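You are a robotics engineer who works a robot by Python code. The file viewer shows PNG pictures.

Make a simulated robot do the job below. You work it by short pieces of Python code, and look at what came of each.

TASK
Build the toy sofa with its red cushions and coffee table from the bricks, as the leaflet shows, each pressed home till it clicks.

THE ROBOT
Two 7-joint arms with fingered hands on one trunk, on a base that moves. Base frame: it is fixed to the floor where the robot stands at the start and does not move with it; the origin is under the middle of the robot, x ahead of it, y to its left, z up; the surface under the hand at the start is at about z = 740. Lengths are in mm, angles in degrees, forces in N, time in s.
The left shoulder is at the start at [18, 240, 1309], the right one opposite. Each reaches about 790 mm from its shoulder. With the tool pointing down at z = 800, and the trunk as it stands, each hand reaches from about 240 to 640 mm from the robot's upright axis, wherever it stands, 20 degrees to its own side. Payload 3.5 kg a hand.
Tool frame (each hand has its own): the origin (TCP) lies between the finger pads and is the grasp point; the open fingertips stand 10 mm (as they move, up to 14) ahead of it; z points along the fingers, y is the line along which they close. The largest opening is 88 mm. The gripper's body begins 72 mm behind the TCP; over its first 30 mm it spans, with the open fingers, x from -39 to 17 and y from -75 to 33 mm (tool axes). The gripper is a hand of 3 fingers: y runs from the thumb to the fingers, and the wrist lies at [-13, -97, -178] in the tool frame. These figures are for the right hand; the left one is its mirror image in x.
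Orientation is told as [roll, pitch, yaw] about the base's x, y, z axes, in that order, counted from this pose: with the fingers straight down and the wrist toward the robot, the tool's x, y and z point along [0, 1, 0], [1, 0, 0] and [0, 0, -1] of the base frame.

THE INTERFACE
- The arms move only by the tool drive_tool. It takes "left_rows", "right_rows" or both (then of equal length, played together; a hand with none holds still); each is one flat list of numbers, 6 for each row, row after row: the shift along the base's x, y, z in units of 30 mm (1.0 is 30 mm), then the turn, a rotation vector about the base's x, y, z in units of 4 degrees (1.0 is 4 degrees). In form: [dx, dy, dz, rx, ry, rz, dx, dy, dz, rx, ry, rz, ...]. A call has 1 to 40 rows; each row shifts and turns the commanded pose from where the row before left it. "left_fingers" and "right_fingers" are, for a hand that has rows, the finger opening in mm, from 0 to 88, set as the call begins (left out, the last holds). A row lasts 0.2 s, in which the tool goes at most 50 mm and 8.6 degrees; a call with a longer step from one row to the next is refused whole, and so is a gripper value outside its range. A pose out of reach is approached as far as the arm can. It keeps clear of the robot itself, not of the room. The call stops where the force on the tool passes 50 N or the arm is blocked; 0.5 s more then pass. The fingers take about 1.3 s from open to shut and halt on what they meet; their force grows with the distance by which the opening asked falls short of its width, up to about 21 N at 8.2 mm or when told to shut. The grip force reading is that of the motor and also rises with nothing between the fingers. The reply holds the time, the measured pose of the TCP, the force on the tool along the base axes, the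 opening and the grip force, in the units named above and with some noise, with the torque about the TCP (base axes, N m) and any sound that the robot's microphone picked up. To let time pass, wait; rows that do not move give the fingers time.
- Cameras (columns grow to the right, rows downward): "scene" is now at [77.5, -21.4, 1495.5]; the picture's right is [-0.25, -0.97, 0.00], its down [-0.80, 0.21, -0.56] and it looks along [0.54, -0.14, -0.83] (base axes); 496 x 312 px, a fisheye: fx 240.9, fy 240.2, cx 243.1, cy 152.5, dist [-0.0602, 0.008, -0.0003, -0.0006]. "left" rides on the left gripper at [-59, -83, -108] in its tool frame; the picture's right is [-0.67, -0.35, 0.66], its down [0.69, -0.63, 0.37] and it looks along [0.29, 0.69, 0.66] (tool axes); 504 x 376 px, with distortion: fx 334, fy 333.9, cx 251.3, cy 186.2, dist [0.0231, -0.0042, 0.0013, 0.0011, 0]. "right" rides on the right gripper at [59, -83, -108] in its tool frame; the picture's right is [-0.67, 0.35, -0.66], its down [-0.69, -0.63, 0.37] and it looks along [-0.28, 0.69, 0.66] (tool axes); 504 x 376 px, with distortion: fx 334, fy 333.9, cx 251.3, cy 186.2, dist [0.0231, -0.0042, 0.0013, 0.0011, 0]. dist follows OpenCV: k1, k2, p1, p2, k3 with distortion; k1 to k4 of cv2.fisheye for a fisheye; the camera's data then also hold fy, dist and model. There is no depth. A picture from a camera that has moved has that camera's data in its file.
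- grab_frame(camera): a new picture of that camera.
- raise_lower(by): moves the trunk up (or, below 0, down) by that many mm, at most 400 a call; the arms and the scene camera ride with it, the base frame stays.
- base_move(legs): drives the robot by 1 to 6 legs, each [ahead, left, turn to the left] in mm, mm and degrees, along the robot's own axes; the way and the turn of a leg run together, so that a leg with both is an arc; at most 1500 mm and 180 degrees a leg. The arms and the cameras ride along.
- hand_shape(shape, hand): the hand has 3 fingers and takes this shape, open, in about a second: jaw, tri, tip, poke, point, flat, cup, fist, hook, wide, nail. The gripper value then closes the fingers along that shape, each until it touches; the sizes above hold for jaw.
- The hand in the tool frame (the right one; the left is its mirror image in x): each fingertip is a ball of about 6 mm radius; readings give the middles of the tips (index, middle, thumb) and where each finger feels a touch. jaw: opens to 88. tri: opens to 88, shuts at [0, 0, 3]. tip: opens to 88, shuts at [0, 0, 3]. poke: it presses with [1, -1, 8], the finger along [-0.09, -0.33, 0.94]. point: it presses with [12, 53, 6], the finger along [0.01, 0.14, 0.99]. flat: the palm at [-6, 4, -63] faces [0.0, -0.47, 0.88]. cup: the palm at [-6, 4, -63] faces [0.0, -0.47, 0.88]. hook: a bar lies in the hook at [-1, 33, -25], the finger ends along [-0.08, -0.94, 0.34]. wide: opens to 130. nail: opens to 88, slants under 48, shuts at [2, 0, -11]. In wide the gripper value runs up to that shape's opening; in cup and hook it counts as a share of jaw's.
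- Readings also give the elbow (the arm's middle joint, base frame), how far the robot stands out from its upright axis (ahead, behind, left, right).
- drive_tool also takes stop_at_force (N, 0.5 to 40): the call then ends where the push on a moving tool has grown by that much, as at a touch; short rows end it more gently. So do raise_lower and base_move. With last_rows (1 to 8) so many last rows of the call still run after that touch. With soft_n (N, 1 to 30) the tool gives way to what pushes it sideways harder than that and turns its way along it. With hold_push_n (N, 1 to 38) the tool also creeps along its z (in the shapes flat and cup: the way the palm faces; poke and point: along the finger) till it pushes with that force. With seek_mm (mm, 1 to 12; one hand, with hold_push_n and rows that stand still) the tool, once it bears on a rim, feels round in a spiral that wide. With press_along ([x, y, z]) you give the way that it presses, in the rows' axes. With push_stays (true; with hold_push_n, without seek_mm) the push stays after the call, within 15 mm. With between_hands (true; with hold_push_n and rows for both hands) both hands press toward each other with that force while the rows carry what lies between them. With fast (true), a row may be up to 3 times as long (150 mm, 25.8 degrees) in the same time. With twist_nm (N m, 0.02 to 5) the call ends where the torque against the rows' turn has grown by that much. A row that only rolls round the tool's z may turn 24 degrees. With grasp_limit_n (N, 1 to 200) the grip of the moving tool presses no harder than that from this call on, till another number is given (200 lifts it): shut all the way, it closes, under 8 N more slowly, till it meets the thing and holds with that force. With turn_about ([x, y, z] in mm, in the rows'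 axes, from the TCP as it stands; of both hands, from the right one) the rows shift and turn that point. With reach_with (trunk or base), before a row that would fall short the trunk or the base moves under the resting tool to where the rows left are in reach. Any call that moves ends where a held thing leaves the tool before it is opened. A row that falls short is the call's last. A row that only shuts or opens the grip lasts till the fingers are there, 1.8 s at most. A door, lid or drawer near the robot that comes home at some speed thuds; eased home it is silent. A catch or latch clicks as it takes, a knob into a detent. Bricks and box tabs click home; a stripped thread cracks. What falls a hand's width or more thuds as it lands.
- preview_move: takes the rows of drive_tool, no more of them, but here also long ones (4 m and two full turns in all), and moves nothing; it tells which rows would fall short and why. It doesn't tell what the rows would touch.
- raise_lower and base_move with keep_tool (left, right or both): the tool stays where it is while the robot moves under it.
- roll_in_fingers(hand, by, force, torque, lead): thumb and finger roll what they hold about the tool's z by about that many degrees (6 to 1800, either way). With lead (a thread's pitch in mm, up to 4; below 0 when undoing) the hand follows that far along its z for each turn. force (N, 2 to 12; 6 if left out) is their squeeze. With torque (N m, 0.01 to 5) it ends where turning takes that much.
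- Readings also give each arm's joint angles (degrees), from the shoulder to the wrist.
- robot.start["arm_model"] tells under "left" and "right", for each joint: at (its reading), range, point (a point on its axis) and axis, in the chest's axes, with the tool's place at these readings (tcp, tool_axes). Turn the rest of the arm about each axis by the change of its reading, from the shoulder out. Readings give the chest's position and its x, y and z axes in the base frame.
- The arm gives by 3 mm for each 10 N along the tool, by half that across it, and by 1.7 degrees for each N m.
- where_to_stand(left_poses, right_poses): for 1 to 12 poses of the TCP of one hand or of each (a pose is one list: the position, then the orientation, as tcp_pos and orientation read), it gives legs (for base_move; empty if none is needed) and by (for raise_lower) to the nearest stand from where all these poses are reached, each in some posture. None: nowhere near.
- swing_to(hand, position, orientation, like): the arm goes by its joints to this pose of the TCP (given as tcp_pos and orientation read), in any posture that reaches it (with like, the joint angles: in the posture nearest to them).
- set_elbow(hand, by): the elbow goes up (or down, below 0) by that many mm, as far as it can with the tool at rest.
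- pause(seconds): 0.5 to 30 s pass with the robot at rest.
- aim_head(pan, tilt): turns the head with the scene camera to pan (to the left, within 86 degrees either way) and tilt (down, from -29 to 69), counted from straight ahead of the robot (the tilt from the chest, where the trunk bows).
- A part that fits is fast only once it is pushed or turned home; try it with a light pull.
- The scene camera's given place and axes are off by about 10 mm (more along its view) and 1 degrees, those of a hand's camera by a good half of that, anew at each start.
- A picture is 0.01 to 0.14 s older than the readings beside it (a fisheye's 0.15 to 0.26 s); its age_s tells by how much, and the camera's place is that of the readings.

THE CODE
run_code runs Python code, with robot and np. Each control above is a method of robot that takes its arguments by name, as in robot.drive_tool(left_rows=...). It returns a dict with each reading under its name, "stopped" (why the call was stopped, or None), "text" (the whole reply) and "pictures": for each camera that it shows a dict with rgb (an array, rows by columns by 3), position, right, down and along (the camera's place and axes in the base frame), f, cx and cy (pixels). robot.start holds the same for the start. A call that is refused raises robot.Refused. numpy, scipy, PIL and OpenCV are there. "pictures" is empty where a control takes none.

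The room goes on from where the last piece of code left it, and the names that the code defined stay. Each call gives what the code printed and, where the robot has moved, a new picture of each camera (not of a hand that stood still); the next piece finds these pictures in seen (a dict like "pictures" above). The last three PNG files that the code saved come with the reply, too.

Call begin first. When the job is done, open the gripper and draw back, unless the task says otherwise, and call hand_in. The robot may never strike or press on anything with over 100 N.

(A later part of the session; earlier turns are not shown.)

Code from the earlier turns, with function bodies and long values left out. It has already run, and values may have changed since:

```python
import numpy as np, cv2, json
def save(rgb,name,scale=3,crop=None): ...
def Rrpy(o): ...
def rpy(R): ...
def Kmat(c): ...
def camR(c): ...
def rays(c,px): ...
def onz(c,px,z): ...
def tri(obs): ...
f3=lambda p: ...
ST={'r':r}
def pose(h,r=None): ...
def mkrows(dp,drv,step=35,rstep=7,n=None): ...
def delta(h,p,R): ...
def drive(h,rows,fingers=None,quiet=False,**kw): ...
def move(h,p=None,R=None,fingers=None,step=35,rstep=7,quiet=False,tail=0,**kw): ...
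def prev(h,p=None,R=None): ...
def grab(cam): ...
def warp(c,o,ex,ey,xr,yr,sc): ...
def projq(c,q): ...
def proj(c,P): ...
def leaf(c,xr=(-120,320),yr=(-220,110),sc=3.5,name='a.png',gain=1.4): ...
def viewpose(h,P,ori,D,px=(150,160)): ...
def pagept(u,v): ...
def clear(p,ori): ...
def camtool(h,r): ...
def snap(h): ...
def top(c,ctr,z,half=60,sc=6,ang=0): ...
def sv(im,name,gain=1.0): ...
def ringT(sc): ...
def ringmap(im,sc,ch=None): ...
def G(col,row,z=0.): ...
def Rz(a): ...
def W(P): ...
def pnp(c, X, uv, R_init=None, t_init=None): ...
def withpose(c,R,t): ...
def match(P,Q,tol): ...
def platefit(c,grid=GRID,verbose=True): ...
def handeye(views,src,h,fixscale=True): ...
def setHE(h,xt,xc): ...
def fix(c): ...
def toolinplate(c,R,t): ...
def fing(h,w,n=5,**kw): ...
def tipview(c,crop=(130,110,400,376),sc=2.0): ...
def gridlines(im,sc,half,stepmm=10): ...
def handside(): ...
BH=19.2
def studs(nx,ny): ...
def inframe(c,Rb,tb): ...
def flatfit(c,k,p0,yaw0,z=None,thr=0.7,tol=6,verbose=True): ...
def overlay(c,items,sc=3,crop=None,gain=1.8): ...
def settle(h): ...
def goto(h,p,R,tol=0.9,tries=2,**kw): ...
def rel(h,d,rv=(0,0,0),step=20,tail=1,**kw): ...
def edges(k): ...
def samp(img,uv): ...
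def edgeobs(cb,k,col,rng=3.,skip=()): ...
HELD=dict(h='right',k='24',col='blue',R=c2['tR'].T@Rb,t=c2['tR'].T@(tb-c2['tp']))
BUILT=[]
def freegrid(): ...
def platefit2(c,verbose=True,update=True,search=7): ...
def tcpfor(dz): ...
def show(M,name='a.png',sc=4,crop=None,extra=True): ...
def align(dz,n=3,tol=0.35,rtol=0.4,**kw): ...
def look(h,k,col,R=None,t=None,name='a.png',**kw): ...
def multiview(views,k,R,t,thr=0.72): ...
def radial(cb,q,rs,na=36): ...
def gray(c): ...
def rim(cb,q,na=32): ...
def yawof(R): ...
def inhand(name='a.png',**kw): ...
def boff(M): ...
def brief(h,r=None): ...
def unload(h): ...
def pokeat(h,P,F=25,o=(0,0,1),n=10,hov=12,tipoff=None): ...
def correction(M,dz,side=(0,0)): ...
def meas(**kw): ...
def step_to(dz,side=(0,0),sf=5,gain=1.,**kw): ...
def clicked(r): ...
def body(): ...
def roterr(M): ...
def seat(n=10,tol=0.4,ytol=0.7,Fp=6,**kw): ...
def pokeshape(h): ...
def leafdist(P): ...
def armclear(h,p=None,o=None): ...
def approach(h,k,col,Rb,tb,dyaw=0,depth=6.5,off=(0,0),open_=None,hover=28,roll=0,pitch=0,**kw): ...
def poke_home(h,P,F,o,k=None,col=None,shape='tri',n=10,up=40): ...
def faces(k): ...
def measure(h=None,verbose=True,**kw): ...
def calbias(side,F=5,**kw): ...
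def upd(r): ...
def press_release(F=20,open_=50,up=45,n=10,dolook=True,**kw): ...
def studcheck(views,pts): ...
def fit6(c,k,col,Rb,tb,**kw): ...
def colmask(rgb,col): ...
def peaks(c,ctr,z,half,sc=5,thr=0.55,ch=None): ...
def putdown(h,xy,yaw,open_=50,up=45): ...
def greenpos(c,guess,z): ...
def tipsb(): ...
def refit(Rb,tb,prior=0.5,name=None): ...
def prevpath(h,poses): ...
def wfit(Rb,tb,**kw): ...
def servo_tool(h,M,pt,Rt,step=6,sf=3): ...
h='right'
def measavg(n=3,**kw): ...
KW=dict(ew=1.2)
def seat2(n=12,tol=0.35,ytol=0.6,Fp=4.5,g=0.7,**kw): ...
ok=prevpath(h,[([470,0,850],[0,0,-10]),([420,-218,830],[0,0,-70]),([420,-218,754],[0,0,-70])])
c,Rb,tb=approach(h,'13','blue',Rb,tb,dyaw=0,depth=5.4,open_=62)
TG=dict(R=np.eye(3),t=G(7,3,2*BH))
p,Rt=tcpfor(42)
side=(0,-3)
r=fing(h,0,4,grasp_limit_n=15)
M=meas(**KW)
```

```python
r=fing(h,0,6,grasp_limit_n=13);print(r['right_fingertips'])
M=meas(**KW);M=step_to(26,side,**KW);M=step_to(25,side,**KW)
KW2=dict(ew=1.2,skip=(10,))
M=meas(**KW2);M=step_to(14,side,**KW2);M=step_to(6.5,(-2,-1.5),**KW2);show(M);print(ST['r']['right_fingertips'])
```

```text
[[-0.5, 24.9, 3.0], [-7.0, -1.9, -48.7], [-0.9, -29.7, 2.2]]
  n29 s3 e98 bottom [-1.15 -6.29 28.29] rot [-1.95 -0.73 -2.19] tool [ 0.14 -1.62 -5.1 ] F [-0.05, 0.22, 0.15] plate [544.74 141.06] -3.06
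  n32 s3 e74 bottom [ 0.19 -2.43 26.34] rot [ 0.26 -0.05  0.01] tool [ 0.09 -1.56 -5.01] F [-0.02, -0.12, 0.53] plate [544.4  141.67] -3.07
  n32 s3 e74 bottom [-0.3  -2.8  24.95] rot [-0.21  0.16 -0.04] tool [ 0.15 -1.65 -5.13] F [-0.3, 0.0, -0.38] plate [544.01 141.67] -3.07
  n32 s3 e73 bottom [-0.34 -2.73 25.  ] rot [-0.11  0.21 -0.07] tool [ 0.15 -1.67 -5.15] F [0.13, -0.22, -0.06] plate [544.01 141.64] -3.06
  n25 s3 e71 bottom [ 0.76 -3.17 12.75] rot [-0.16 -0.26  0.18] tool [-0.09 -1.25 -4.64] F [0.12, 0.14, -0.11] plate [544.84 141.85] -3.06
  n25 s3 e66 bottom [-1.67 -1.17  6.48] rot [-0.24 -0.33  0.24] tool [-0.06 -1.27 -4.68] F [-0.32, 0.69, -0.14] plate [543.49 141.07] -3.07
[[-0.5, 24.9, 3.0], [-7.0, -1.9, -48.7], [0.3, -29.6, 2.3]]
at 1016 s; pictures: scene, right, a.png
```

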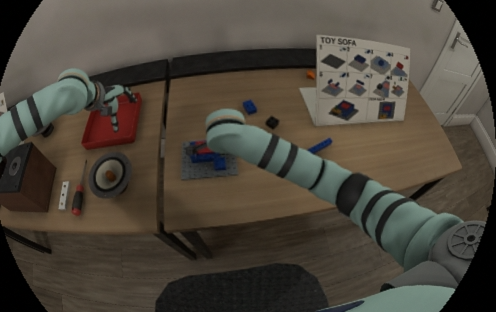

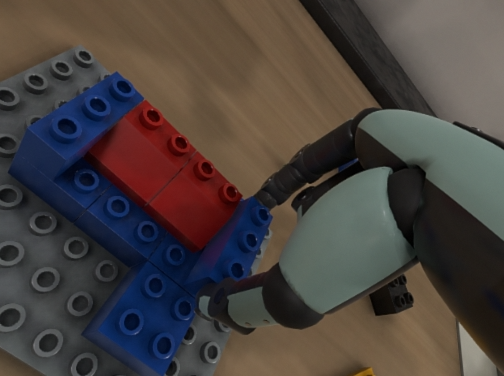

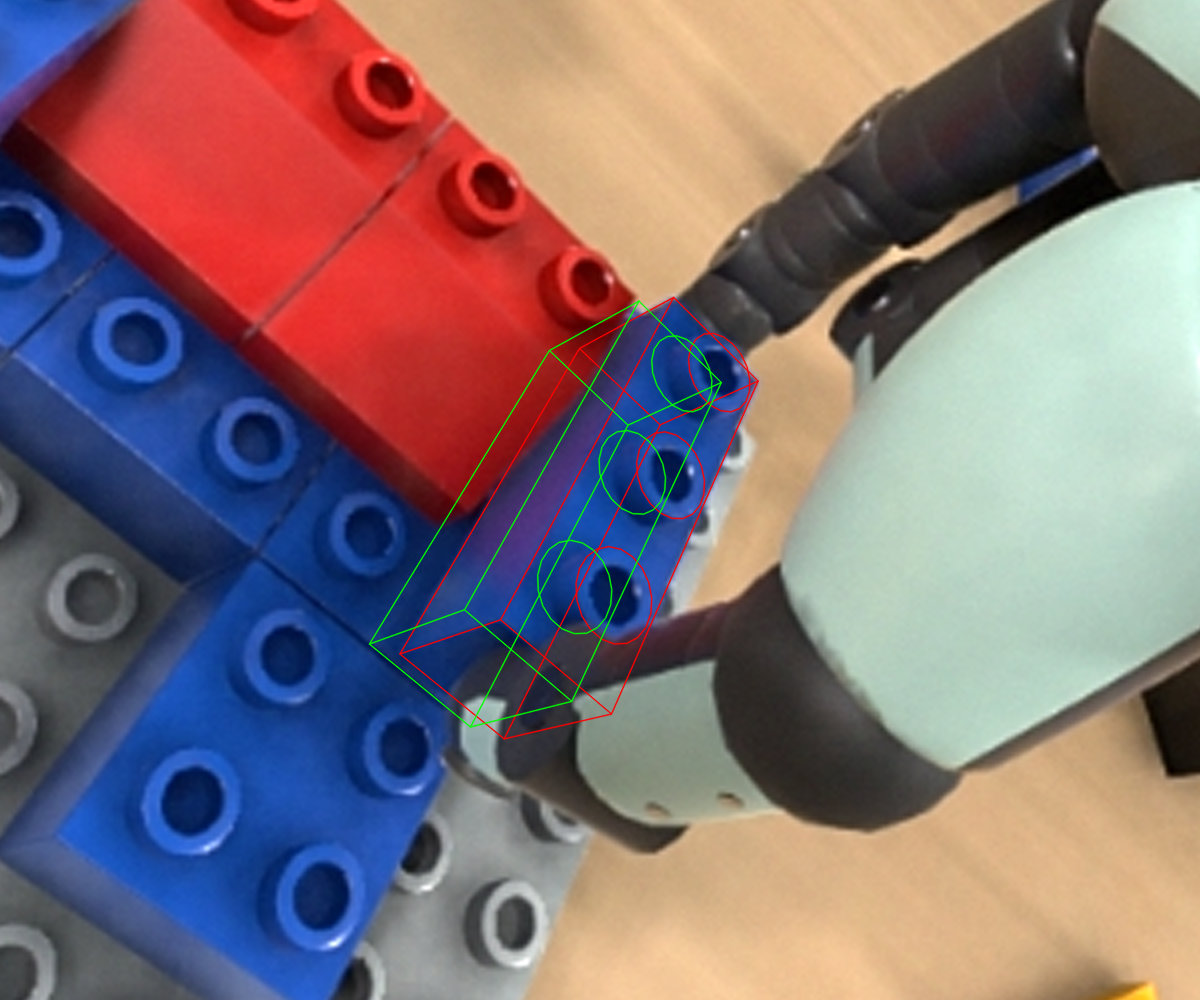

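```python
M=step_to(5.5,(-2.5,-0.7),**KW2)
drive(h,[0]*6*7,hold_push_n=3,quiet=True,press_along=[0,0,-1]);M=measavg(2,**KW2)
assert ST['r'][h+'_mean force'][2]>1.5
ST['bias']=(4.2-boff(M)[2])/M['ray'][2];print('bias',ST['bias'],M['ray'])
rel(h,(0,0,1.8),quiet=True);M=meas(**KW2)
ok=seat2(**KW2);print(ok);show(ST['M'])
```

```text
n25 s3 e65 bottom [-2.47 -0.85  5.63] rot [ 0.12  0.27 -0.15] tool [ 0.08 -1.47 -4.96] F [-0.01, 0.43, -0.12] plate [544.54 141.58] -3.01
  avg bottom [-1.85 -1.52  2.92] sd [0.01 0.   0.  ] rot [-0.77 -1.39  0.14] sd [0.02 0.02 0.01] tool [-0.14 -1.14 -4.8 ] F [-0.39, 0.25, 3.79]
bias -1.6936169158393917 [ 0.55 -0.36 -0.75]
  n25 s3 e66 bottom [-3.55 -0.73  4.85] rot [-0.53 -0.32 -0.15] tool [-0.02 -1.31 -4.8 ] F [0.04, 0.22, 0.51] plate [544.81 141.92] -3.20
  n24 s3 e64 bottom [-0.51 -0.12  4.83] rot [-0.16 -0.12 -0.12] tool [-0.17 -1.13 -4.47] F [-0.16, -0.22, 0.01] plate [544.58 142.78] -3.21
  n25 s3 e64 bottom [-0.11  0.3   4.69] rot [ 0.69  0.33 -0.29] tool [-0.01 -1.52 -4.95] F [-0.17, 0.04, 0.21] plate [544.92 142.26] -3.24
  n25 s3 e57 bottom [ 0.54 -0.29  3.05] rot [-0.79 -0.56 -0.1 ] tool [-0.19 -1.08 -4.97] F [-0.02, -0.52, 4.41] plate [544.04 141.02] -3.05
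True
at 1024 s; pictures: scene, right, a.png
```

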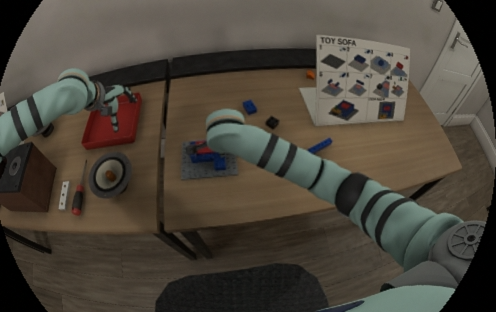

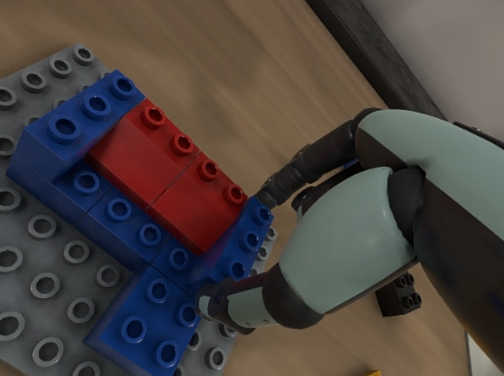

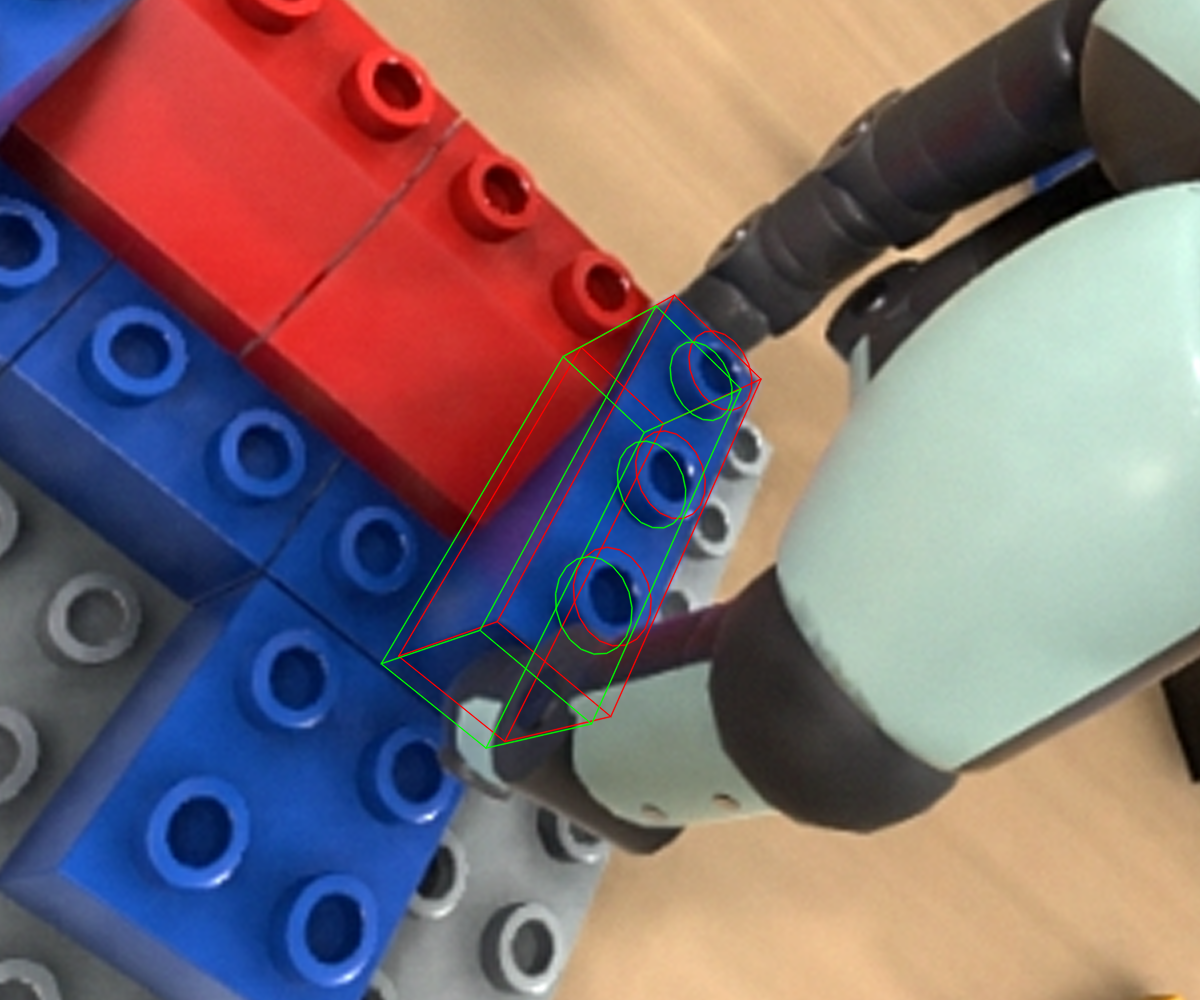

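```python
drive(h,[0]*6*4,fingers=0,grasp_limit_n=17,hold_push_n=7,press_along=[0,0,-1]);M=meas(**KW2)
press_release(F=15,open_=62,up=40,**KW2)
```

```text
right t 1025.4 pos [552.3, 101.3, 784.6] ori [0.9, 0.9, -3.6] F [-0.04, 0.6, 5.07] T [0.01, 0.02, 0.01] w 39.6 gf 17.5
  n25 s3 e59 bottom [-0.69  0.37  2.85] rot [1.78 0.59 0.03] tool [-1.05 -1.61 -6.2 ] F [0.49, 0.42, 6.29] plate [544.45 141.9 ] -3.07
   >> heard: click
right t 1028.0 pos [552.5, 102.6, 781.1] ori [1.0, 0.8, -3.7] F [0.68, 0.66, 12.68] T [-0.04, 0.02, 0.0] w 39.7 gf 16.5
  n26 s3 e47 bottom [-0.26  0.14  0.74] rot [-0.42 -0.49  0.17] tool [-0.63 -1.57 -7.02] F [0.75, 0.76, 14.77] plate [544.74 142.68] -3.17
right t 1031.5 pos [552.5, 101.1, 780.9] ori [0.9, 1.0, -3.6] F [-0.33, -0.06, 2.83] T [0.0, -0.12, 0.0] w 41.3 gf 6.3
plate n 30 rms 0.11 at [544.19 142.62 749.29] rpy [ 0.01  0.2  -3.12]
 brick: studs 3 edges 66 off target [ 0.07  0.01 -0.08] rot [-0.4  -0.02 -0.07]
sounds [(1028.0, 'heard: click')]
at 1035 s; pictures: scene, right, a.png
```

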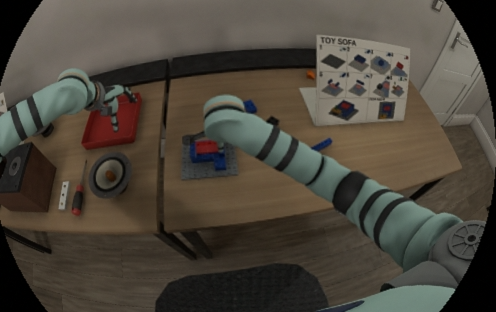

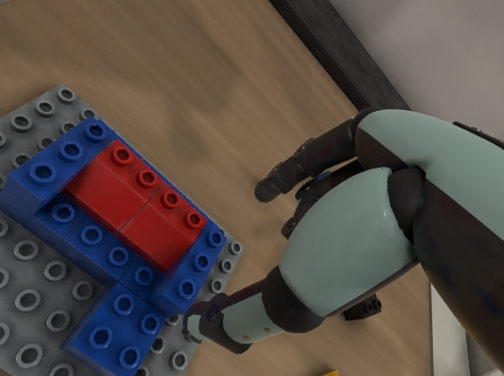

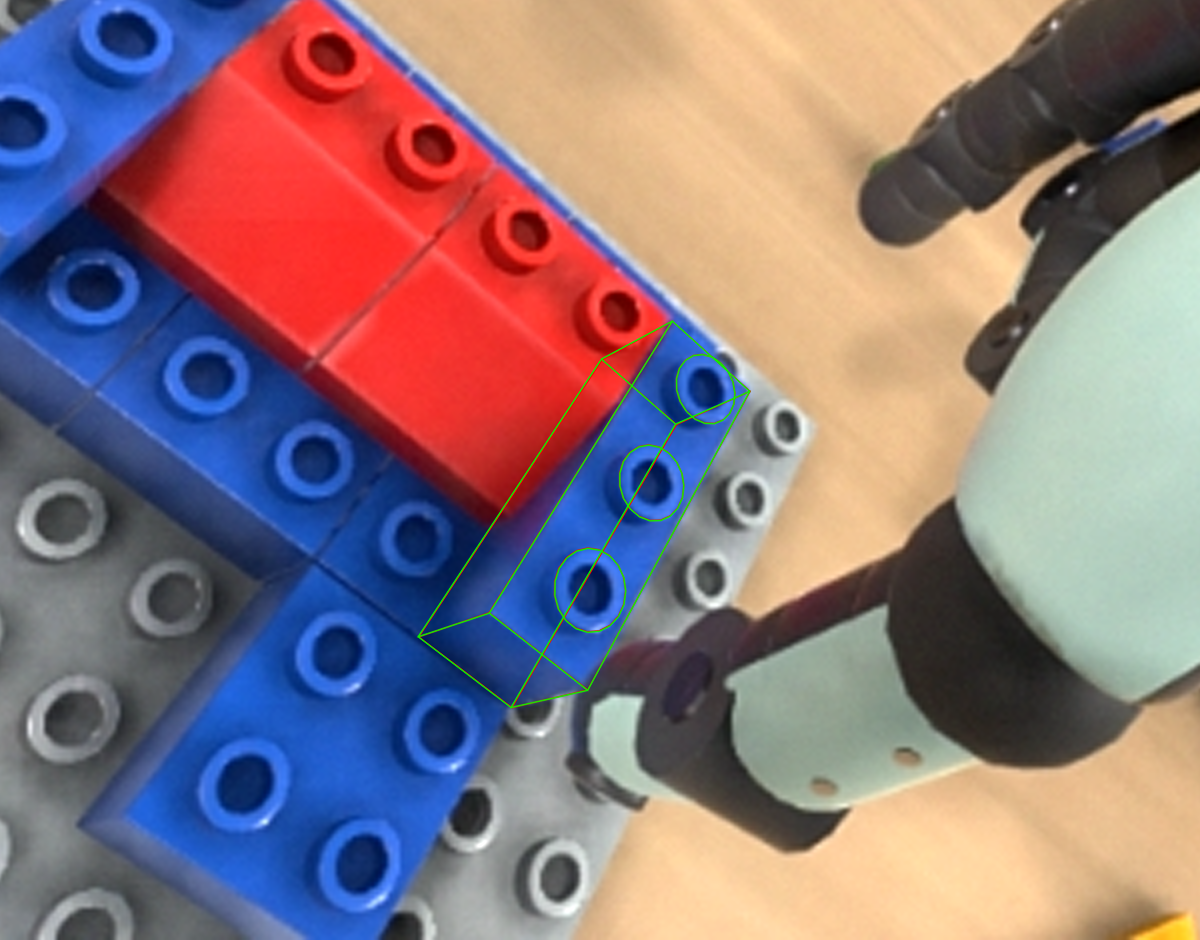

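```python
BUILT.append(('13','blue',TG['R'],TG['t']))
PB=W(G(4.5,1,2*BH));print(PB)
prevpath(h,[([530,0,860],[0,0,40]),([520,-200,840],[0,0,109]),([520,-200,754],[0,0,109]),([520,-200,840],[0,0,109]),(PB+[0,0,45],[0,0,87]),(PB+[0,0,-8],[0,0,87])])
move(h,[530,0,860],[0,0,40],quiet=True);move(h,[500,-150,850],[0,0,85],quiet=True);armclear(h)
upd(robot.hand_shape(shape='wide',hand=h));r=upd(robot.pause(seconds=1.0));print(r['right_grip_width'],r['right_fingertips'])
for w in (115,105,95,87,112):
    r=fing(h,w,5);print(w,r['right_grip_width'],r['right_fingertips'])
move(h,[520,-200,835],[0,0,109],quiet=True,tail=2);armclear(h);print(ST['r']['right_joint angles'])
c=fix(snap(h));q,yw=flatfit(c,'16',np.array([520,-200,761.3]),109)
Rb,tb=fit6(c,'16','blue',Rz(yw),q,prior=0.5)
sv(overlay(c,[('16',Rb,tb,(255,0,0))],3),'a.png')
```

```text
[584.13 140.45 787.69]
29 every row is in reach
to leaflet: forearm axis 238 wrist 238 hand 137 cam 262 elbow [ 231.2 -349.8 1015.9]
129.9 [[4.9, 70.6, -12.4], [-10.0, 72.1, -11.1], [-0.4, -70.3, -13.3]]
115 114.5 [[5.4, 62.9, -6.4], [-9.4, 63.8, -4.5], [0.5, -63.1, -6.0]]
105 105.0 [[5.0, 57.4, -3.5], [-8.7, 58.8, -2.3], [0.1, -59.5, -2.7]]
95 92.4 [[5.4, 53.9, 1.0], [-8.5, 53.0, 2.2], [0.0, -53.5, 0.2]]
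87 88.4 [[5.0, 48.4, 2.3], [-9.0, 49.9, 4.5], [-0.6, -51.0, 0.6]]
112 105.7 [[5.0, 60.7, -2.9], [-9.4, 61.8, -4.0], [-0.2, -62.5, -5.9]]
to leaflet: forearm axis 176 wrist 176 hand 90 cam 199 elbow [ 274.8 -323.  1029.5]
[47.4, 53.5, -31.1, 67.5, 138.0, -115.2, -57.8]
16 n 6 at [ 525.2  -194.67] yaw 109.60 scale 1.0070 rms 0.03
fit 16 studs 6 edge pts 233 at [ 524.98 -195.41  762.5 ] rpy [ -0.28  -0.02 109.57]
at 1059 s; pictures: scene, right, a.png
```

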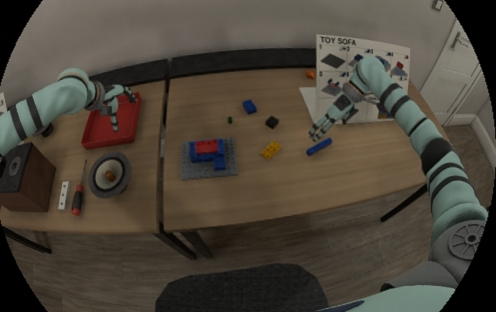

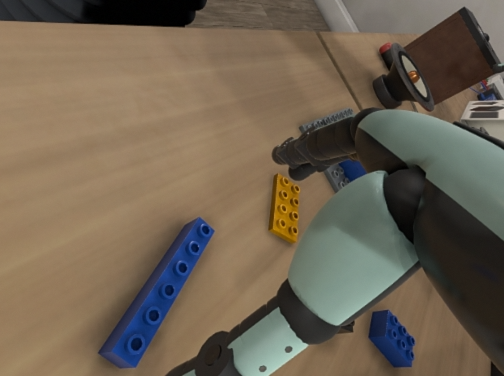

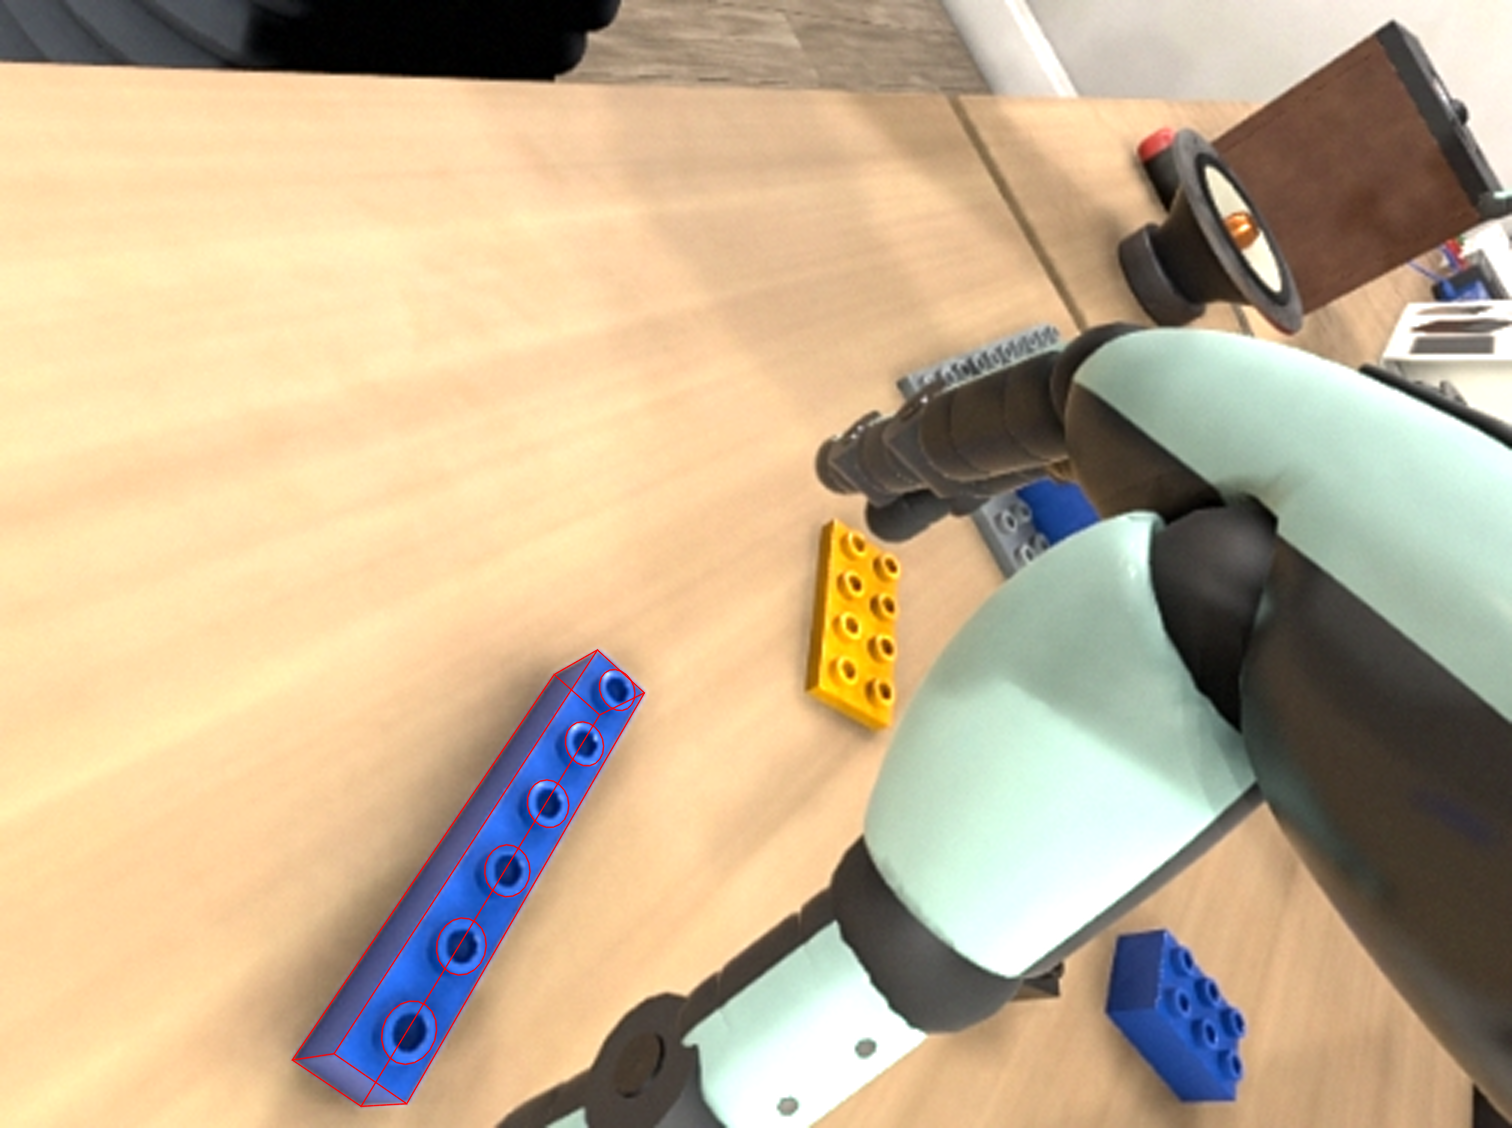

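```python
c,Rb,tb=approach(h,'16','blue',Rb,tb,dyaw=-3.1,depth=9,off=(0,-2.85),open_=110)
sv(overlay(c,[('16',Rb,tb,(255,0,0))],3),'b.png')
r=fing(h,84,6,grasp_limit_n=13);brief(h)
c=inhand(None);tipsb()
```

```text
fit 16 studs 6 edge pts 222 at [ 525.46 -194.85  761.78] rpy [ -0.36   0.07 109.61]
fit 16 studs 5 edge pts 211 at [ 524.27 -195.02  761.49] rpy [ -0.33   0.07 109.46]
fit 16 studs 5 edge pts 193 at [ 525.32 -194.82  762.15] rpy [ -0.32   0.03 109.55]
fit 16 studs 5 edge pts 193 at [ 525.33 -194.87  762.21] rpy [ -0.31  -0.01 109.57]
in tool [ 3.41 -0.02 -8.81]
right t 1070.0 pos [528.5, -194.3, 754.8] ori [0.0, 0.3, 106.3] F [0.54, -0.69, 2.87] T [-0.16, -0.06, -0.02] w 95.8 gf 12.7
fit 16 studs 5 edge pts 178 at [ 525.26 -197.26  763.03] rpy [ -0.39   0.05 109.5 ]
in tool [ 3.76 -2.15 -8.23] tips [[5.0, 50.7, 1.8], [-8.3, 50.8, 0.3], [-0.7, -54.0, -0.3]] touch [[6.0, 45.7, -5.0], None, [-0.5, -48.9, -4.2]]
tips in brick frame [[52.8, -1.7, 13.1], [52.1, -15.0, 14.5], [-52.1, -1.4, 15.8]]
at 1071 s; pictures: scene, right, b.png
```

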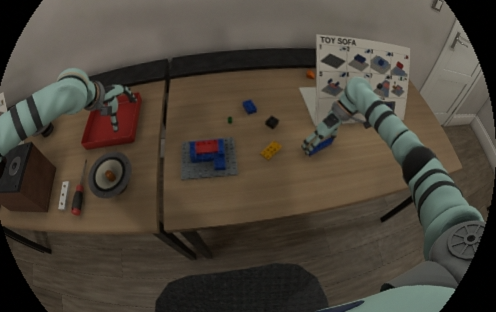

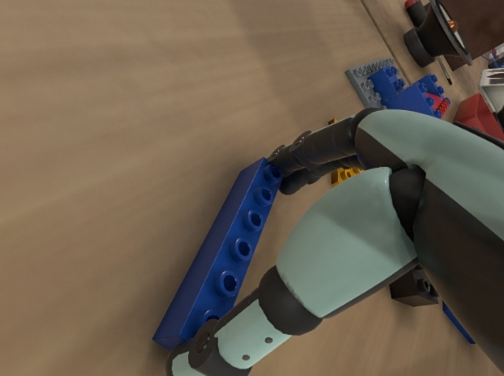

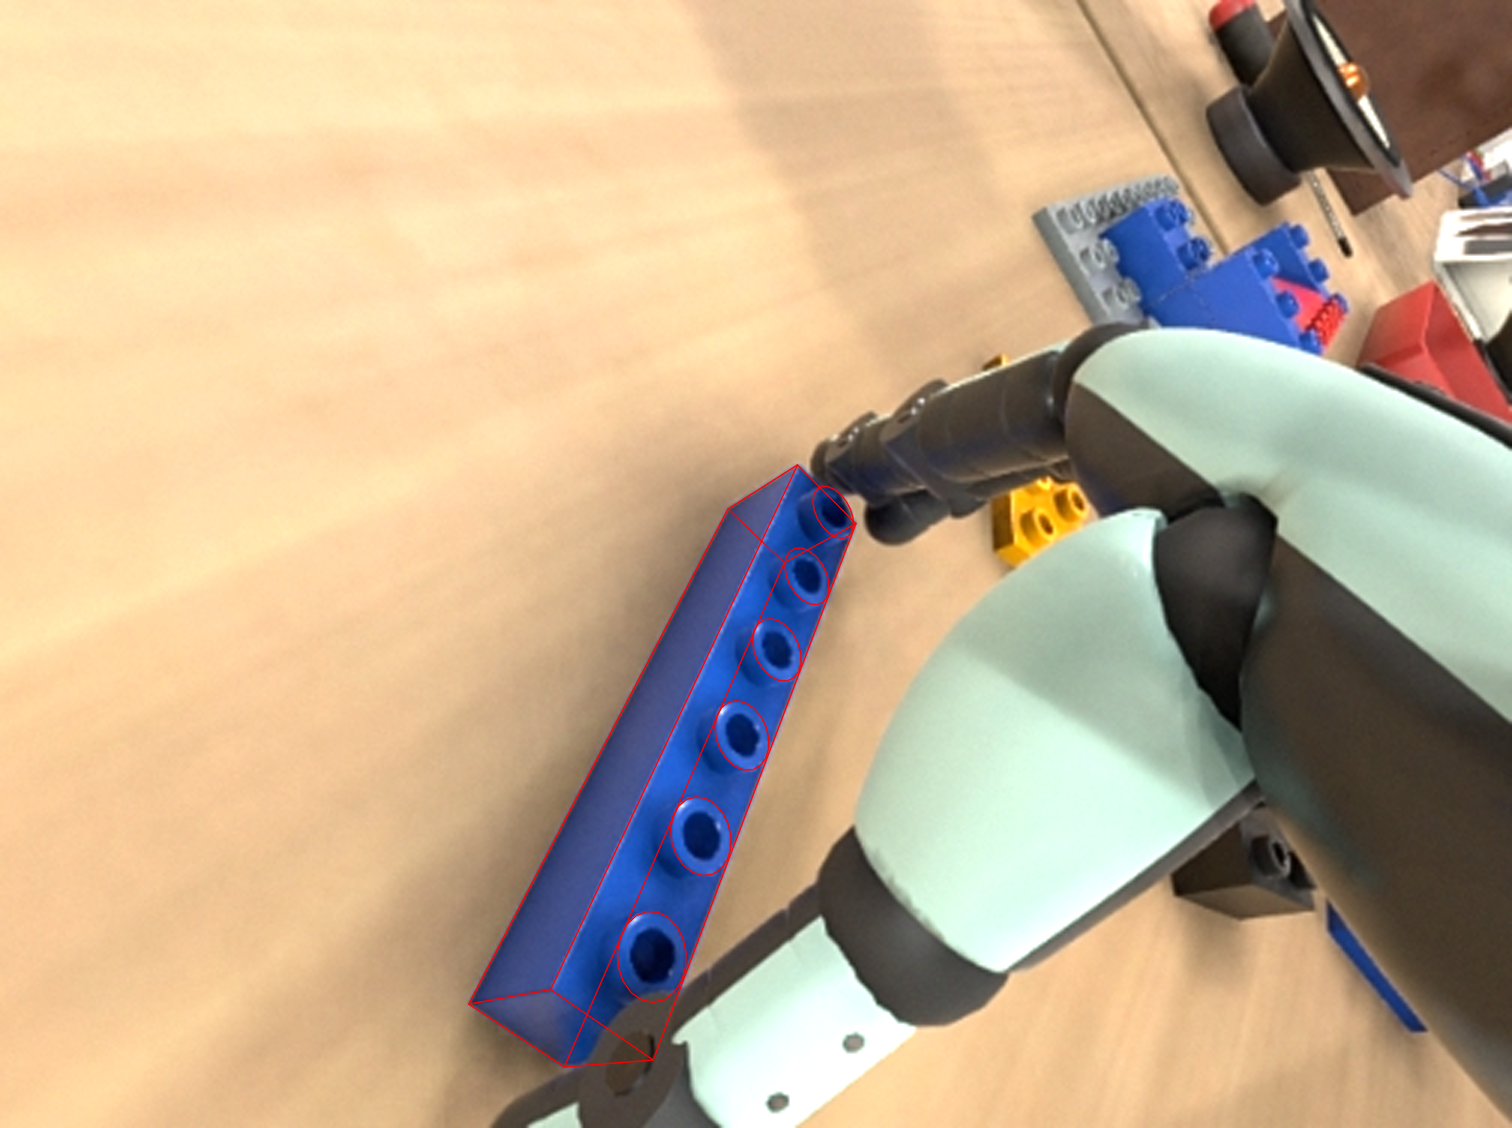

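```python
rel(h,(0,0,7),step=4)
c=inhand(None)
for i in range(3):
    upd(robot.pause(seconds=1.5));c=inhand(None)
c=inhand();tipsb()
```

```text
right t 1071.2 pos [527.9, -194.7, 761.0] ori [0.1, 0.2, 106.3] F [0.8, 0.3, -0.5] T [-0.02, 0.01, -0.01] w 95.7 gf 12.5
fit 16 studs 4 edge pts 180 at [ 525.23 -198.13  768.61] rpy [ -1.3   -0.83 109.98]
in tool [ 3.69 -2.71 -7.7 ] tips [[5.1, 50.0, 2.4], [-8.3, 50.8, 0.3], [-1.7, -53.6, -1.6]] touch [[6.0, 45.9, -4.9], None, [-0.1, -50.7, -2.9]]
fit 16 studs 4 edge pts 181 at [ 524.83 -198.34  768.51] rpy [ -0.77  -0.83 109.42]
in tool [ 4.04 -2.83 -7.7 ] tips [[5.1, 50.0, 2.4], [-8.3, 50.8, 0.3], [0.7, -54.6, -1.5]] touch [[6.5, 45.0, -5.1], None, [1.2, -50.3, -3.2]]
fit 16 studs 5 edge pts 180 at [ 525.06 -198.4   768.82] rpy [ -0.87  -0.2  109.48]
in tool [ 3.84 -2.95 -8.01] tips [[5.1, 50.0, 2.4], [-8.3, 50.8, 0.3], [0.7, -54.6, -1.5]] touch [[6.6, 45.5, -5.0], None, [-0.5, -50.5, -3.5]]
fit 16 studs 4 edge pts 180 at [ 525.02 -198.43  768.85] rpy [ -0.94  -0.21 109.58]
in tool [ 3.88 -2.97 -8.04] tips [[5.1, 50.0, 2.4], [-8.3, 50.8, 0.3], [0.7, -54.6, -1.5]] touch [[6.1, 44.6, -5.5], None, [-0.2, -50.6, -4.3]]
fit 16 studs 4 edge pts 180 at [ 525.03 -198.43  768.85] rpy [ -0.94  -0.21 109.56]
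in tool [ 3.88 -2.97 -8.04] tips [[5.1, 50.0, 2.4], [-8.3, 50.8, 0.3], [0.7, -54.6, -1.5]] touch [[6.3, 44.7, -5.8], None, [-0.1, -50.8, -3.9]]
tips in brick frame [[52.9, -1.5, 12.7], [53.0, -15.0, 14.6], [-51.8, -0.2, 17.2]]
at 1078 s; pictures: scene, right, a.png
```

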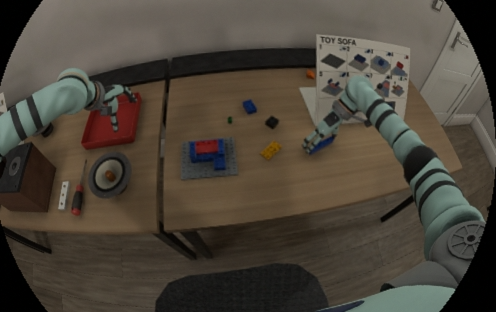

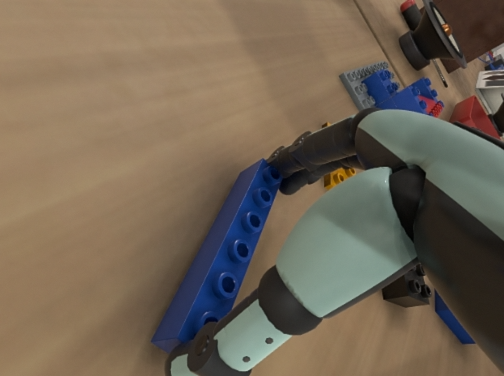

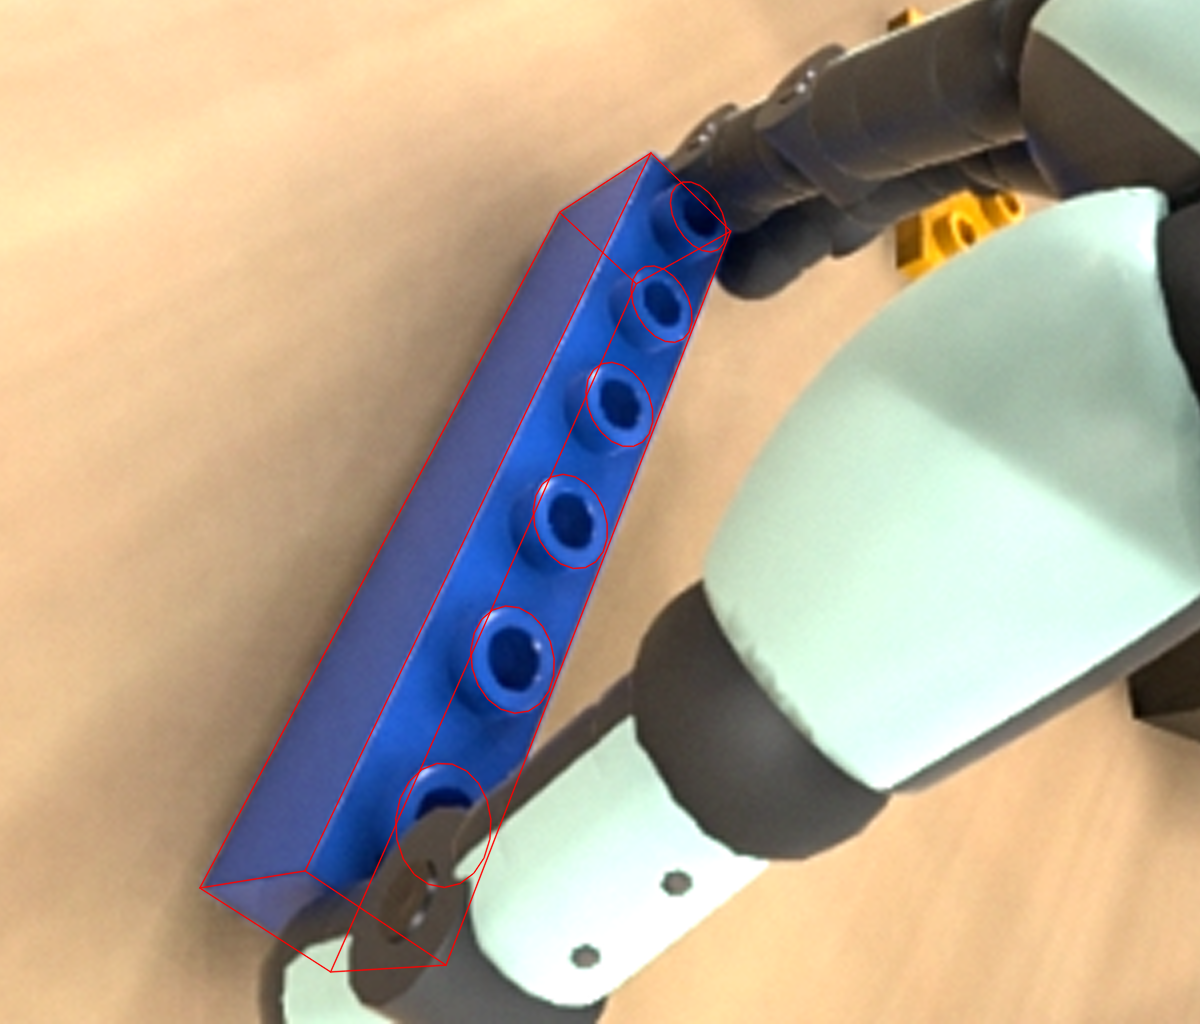

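```python
TG=dict(R=Rz(90),t=G(4.5,1,2*BH));ST['bias']=0
p,Rt=tcpfor(42)
move(h,[525,-185,800],[0,0,104],quiet=True,step=20)
move(h,[560,-20,830],[0,0,90],quiet=True,step=25)
goto(h,p+[3,0,0],Rt,step=25);print(ST['r']['right_joint angles'])
M=measure(h);side=(3,0)
M=step_to(28,side);M=meas(**KW);show(M,crop=(50,60,400,376),sc=3)
```

```text
[66.1, 15.9, -42.6, 54.7, 98.9, -79.1, -26.7]
plate n 38 rms 0.15 at [544.63 141.86 749.67] rpy [-0.18 -0.02 -3.09]
 held: studs 4 edges 184 in tool [ 3.74 -2.93 -7.88] | off target [ 2.43  0.93 42.  ] rot [0.01 0.22 0.13]
  n37 s4 e132 bottom [ 4.13 -0.46 28.42] rot [ 0.39 -0.36  0.13] tool [ 3.8  -3.   -7.95] F [-0.03, 0.02, 0.03] plate [544.41 141.1 ] -3.20
  n35 s4 e131 bottom [ 4.13 -0.44 28.37] rot [ 0.5  -0.31  0.14] tool [ 3.79 -3.02 -7.95] F [-0.01, 0.1, -0.04] plate [544.42 141.13] -3.20
at 1089 s; pictures: scene, right, a.png
```

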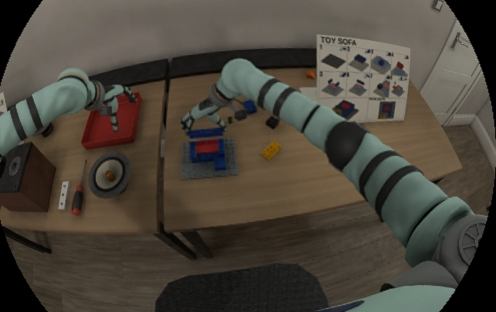

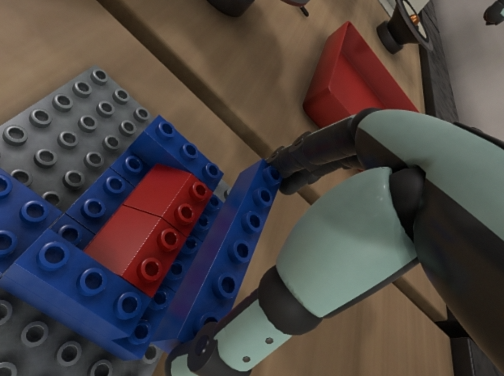

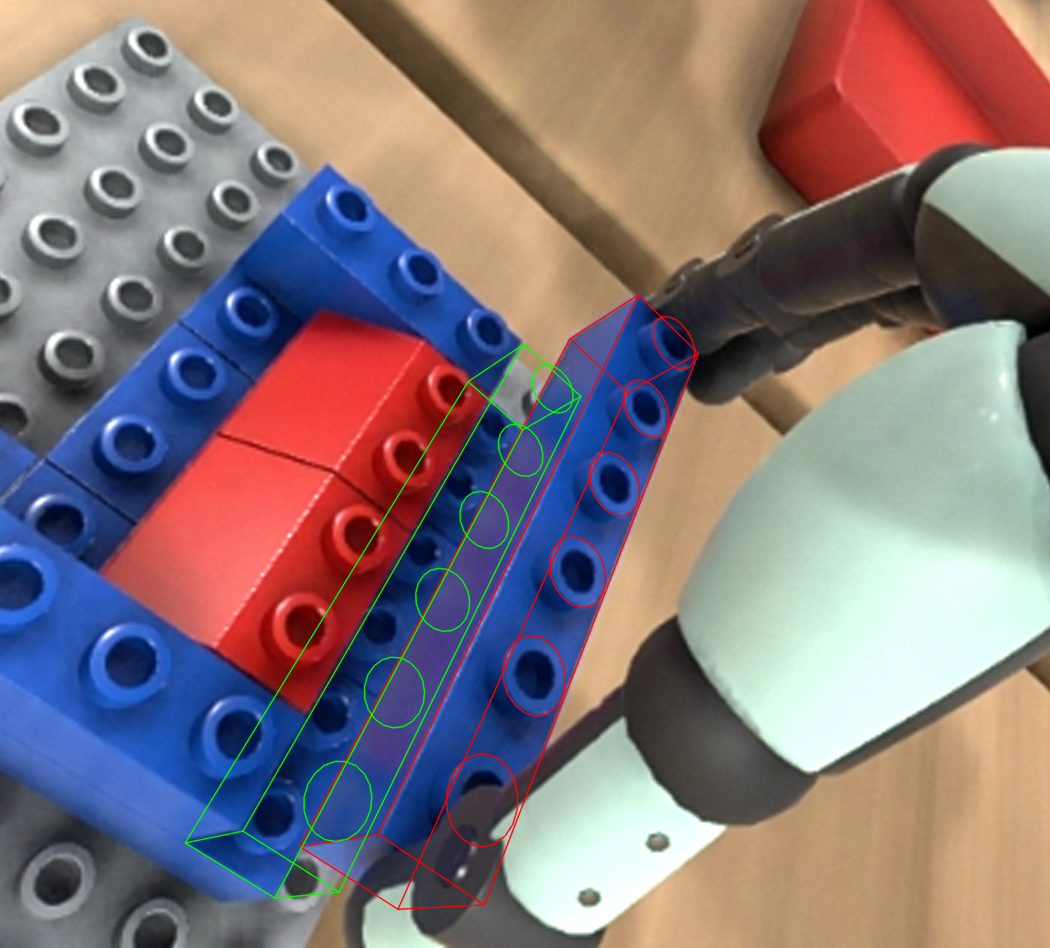

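```python
KW3=dict(ew=0.8,skip=(10,2,11,7),prior=1.0)
M=meas(**KW3);M=step_to(15,(2.5,0),**KW3);M=step_to(6.5,(1.0,2.3),**KW3);M=step_to(5.5,(0.6,2.3),**KW3)
drive(h,[0]*6*7,hold_push_n=3,quiet=True,press_along=[0,0,-1]);M=measavg(2,**KW3)
print((4.2-boff(M)[2])/M['ray'][2],M['ray']);show(M,crop=(50,60,400,376),sc=3)
```

```text
n36 s4 e91 bottom [ 4.16 -0.3  28.27] rot [ 0.53 -0.17  0.03] tool [ 3.72 -2.87 -7.81] F [0.05, 0.13, 0.06] plate [544.4  141.14] -3.19
  n30 s4 e87 bottom [ 2.15  0.6  15.34] rot [-0.24 -0.07 -0.07] tool [ 3.88 -3.09 -8.07] F [-0.45, 0.18, -0.02] plate [544.26 141.99] -3.19
  n30 s4 e94 bottom [0.52 1.94 7.19] rot [-0.44 -0.09 -0.09] tool [ 4.04 -3.31 -8.33] F [0.28, -0.02, 0.15] plate [545.95 141.58] -3.17
  n31 s4 e94 bottom [0.41 1.24 6.35] rot [-0.04  0.44 -0.12] tool [ 4.1  -3.41 -8.45] F [-0.11, -0.02, 0.2] plate [544.01 140.5 ] -3.17
  avg bottom [0.48 1.91 4.5 ] sd [0.08 0.04 0.06] rot [-0.28  1.11 -0.11] sd [0.02 0.13 0.01] tool [ 3.97 -3.28 -8.6 ] F [-0.22, -0.3, 2.66]
0.3943925195189436 [ 0.37  0.54 -0.76]
at 1096 s; pictures: scene, right, a.png
```

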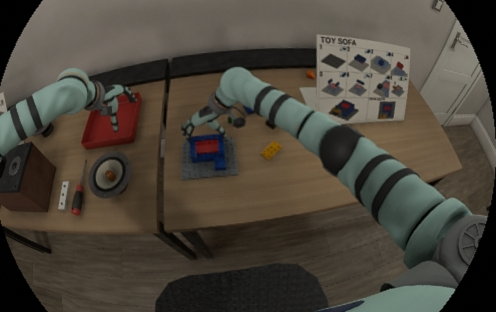

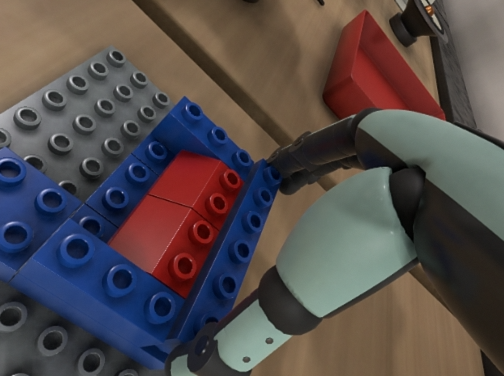

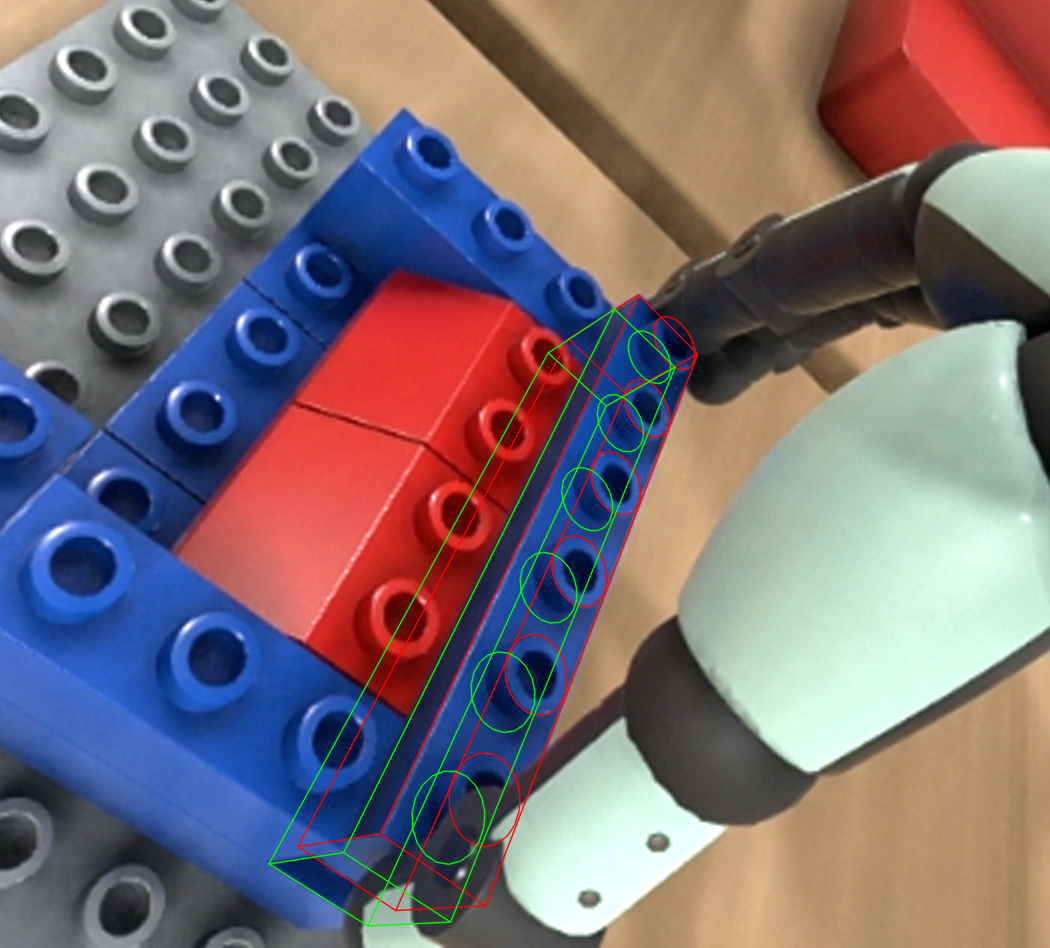

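```python
ST['bias']=0.4
rel(h,(0,0,1.8),quiet=True)
KW3=dict(ew=0.8,skip=(10,2),prior=0.3)
M=meas(**KW3);M=meas(**KW3)
ok=seat2(ytol=0.3,**KW3);print(ok);show(ST['M'],crop=(50,60,400,376),sc=3)
```

```text
n31 s4 e101 bottom [0.35 1.47 4.49] rot [-0.32  0.59 -0.18] tool [ 4.09 -3.53 -8.55] F [-0.06, 0.2, 0.37] plate [544.34 141.52] -3.18
  n31 s4 e101 bottom [0.34 1.44 4.53] rot [-0.31  0.55 -0.18] tool [ 4.11 -3.56 -8.58] F [-0.25, 0.69, 0.38] plate [544.34 141.53] -3.18
  n33 s4 e93 bottom [-0.01  0.96  4.19] rot [-0.49 -0.14  0.03] tool [ 3.93 -3.39 -8.61] F [-0.09, 0.1, 1.62] plate [545.32 141.39] -3.19
  n33 s4 e99 bottom [-0.04 -0.22  3.93] rot [-0.16  1.1  -0.12] tool [ 3.89 -3.48 -8.42] F [0.02, -0.06, -0.1] plate [544.23 141.33] -3.03
  n33 s4 e100 bottom [-0.09 -0.25  3.49] rot [-0.24  1.99 -0.19] tool [ 3.73 -3.7  -8.97] F [0.22, -1.2, 3.71] plate [545.25 141.82] -3.04
True
at 1102 s; pictures: scene, a.png
```

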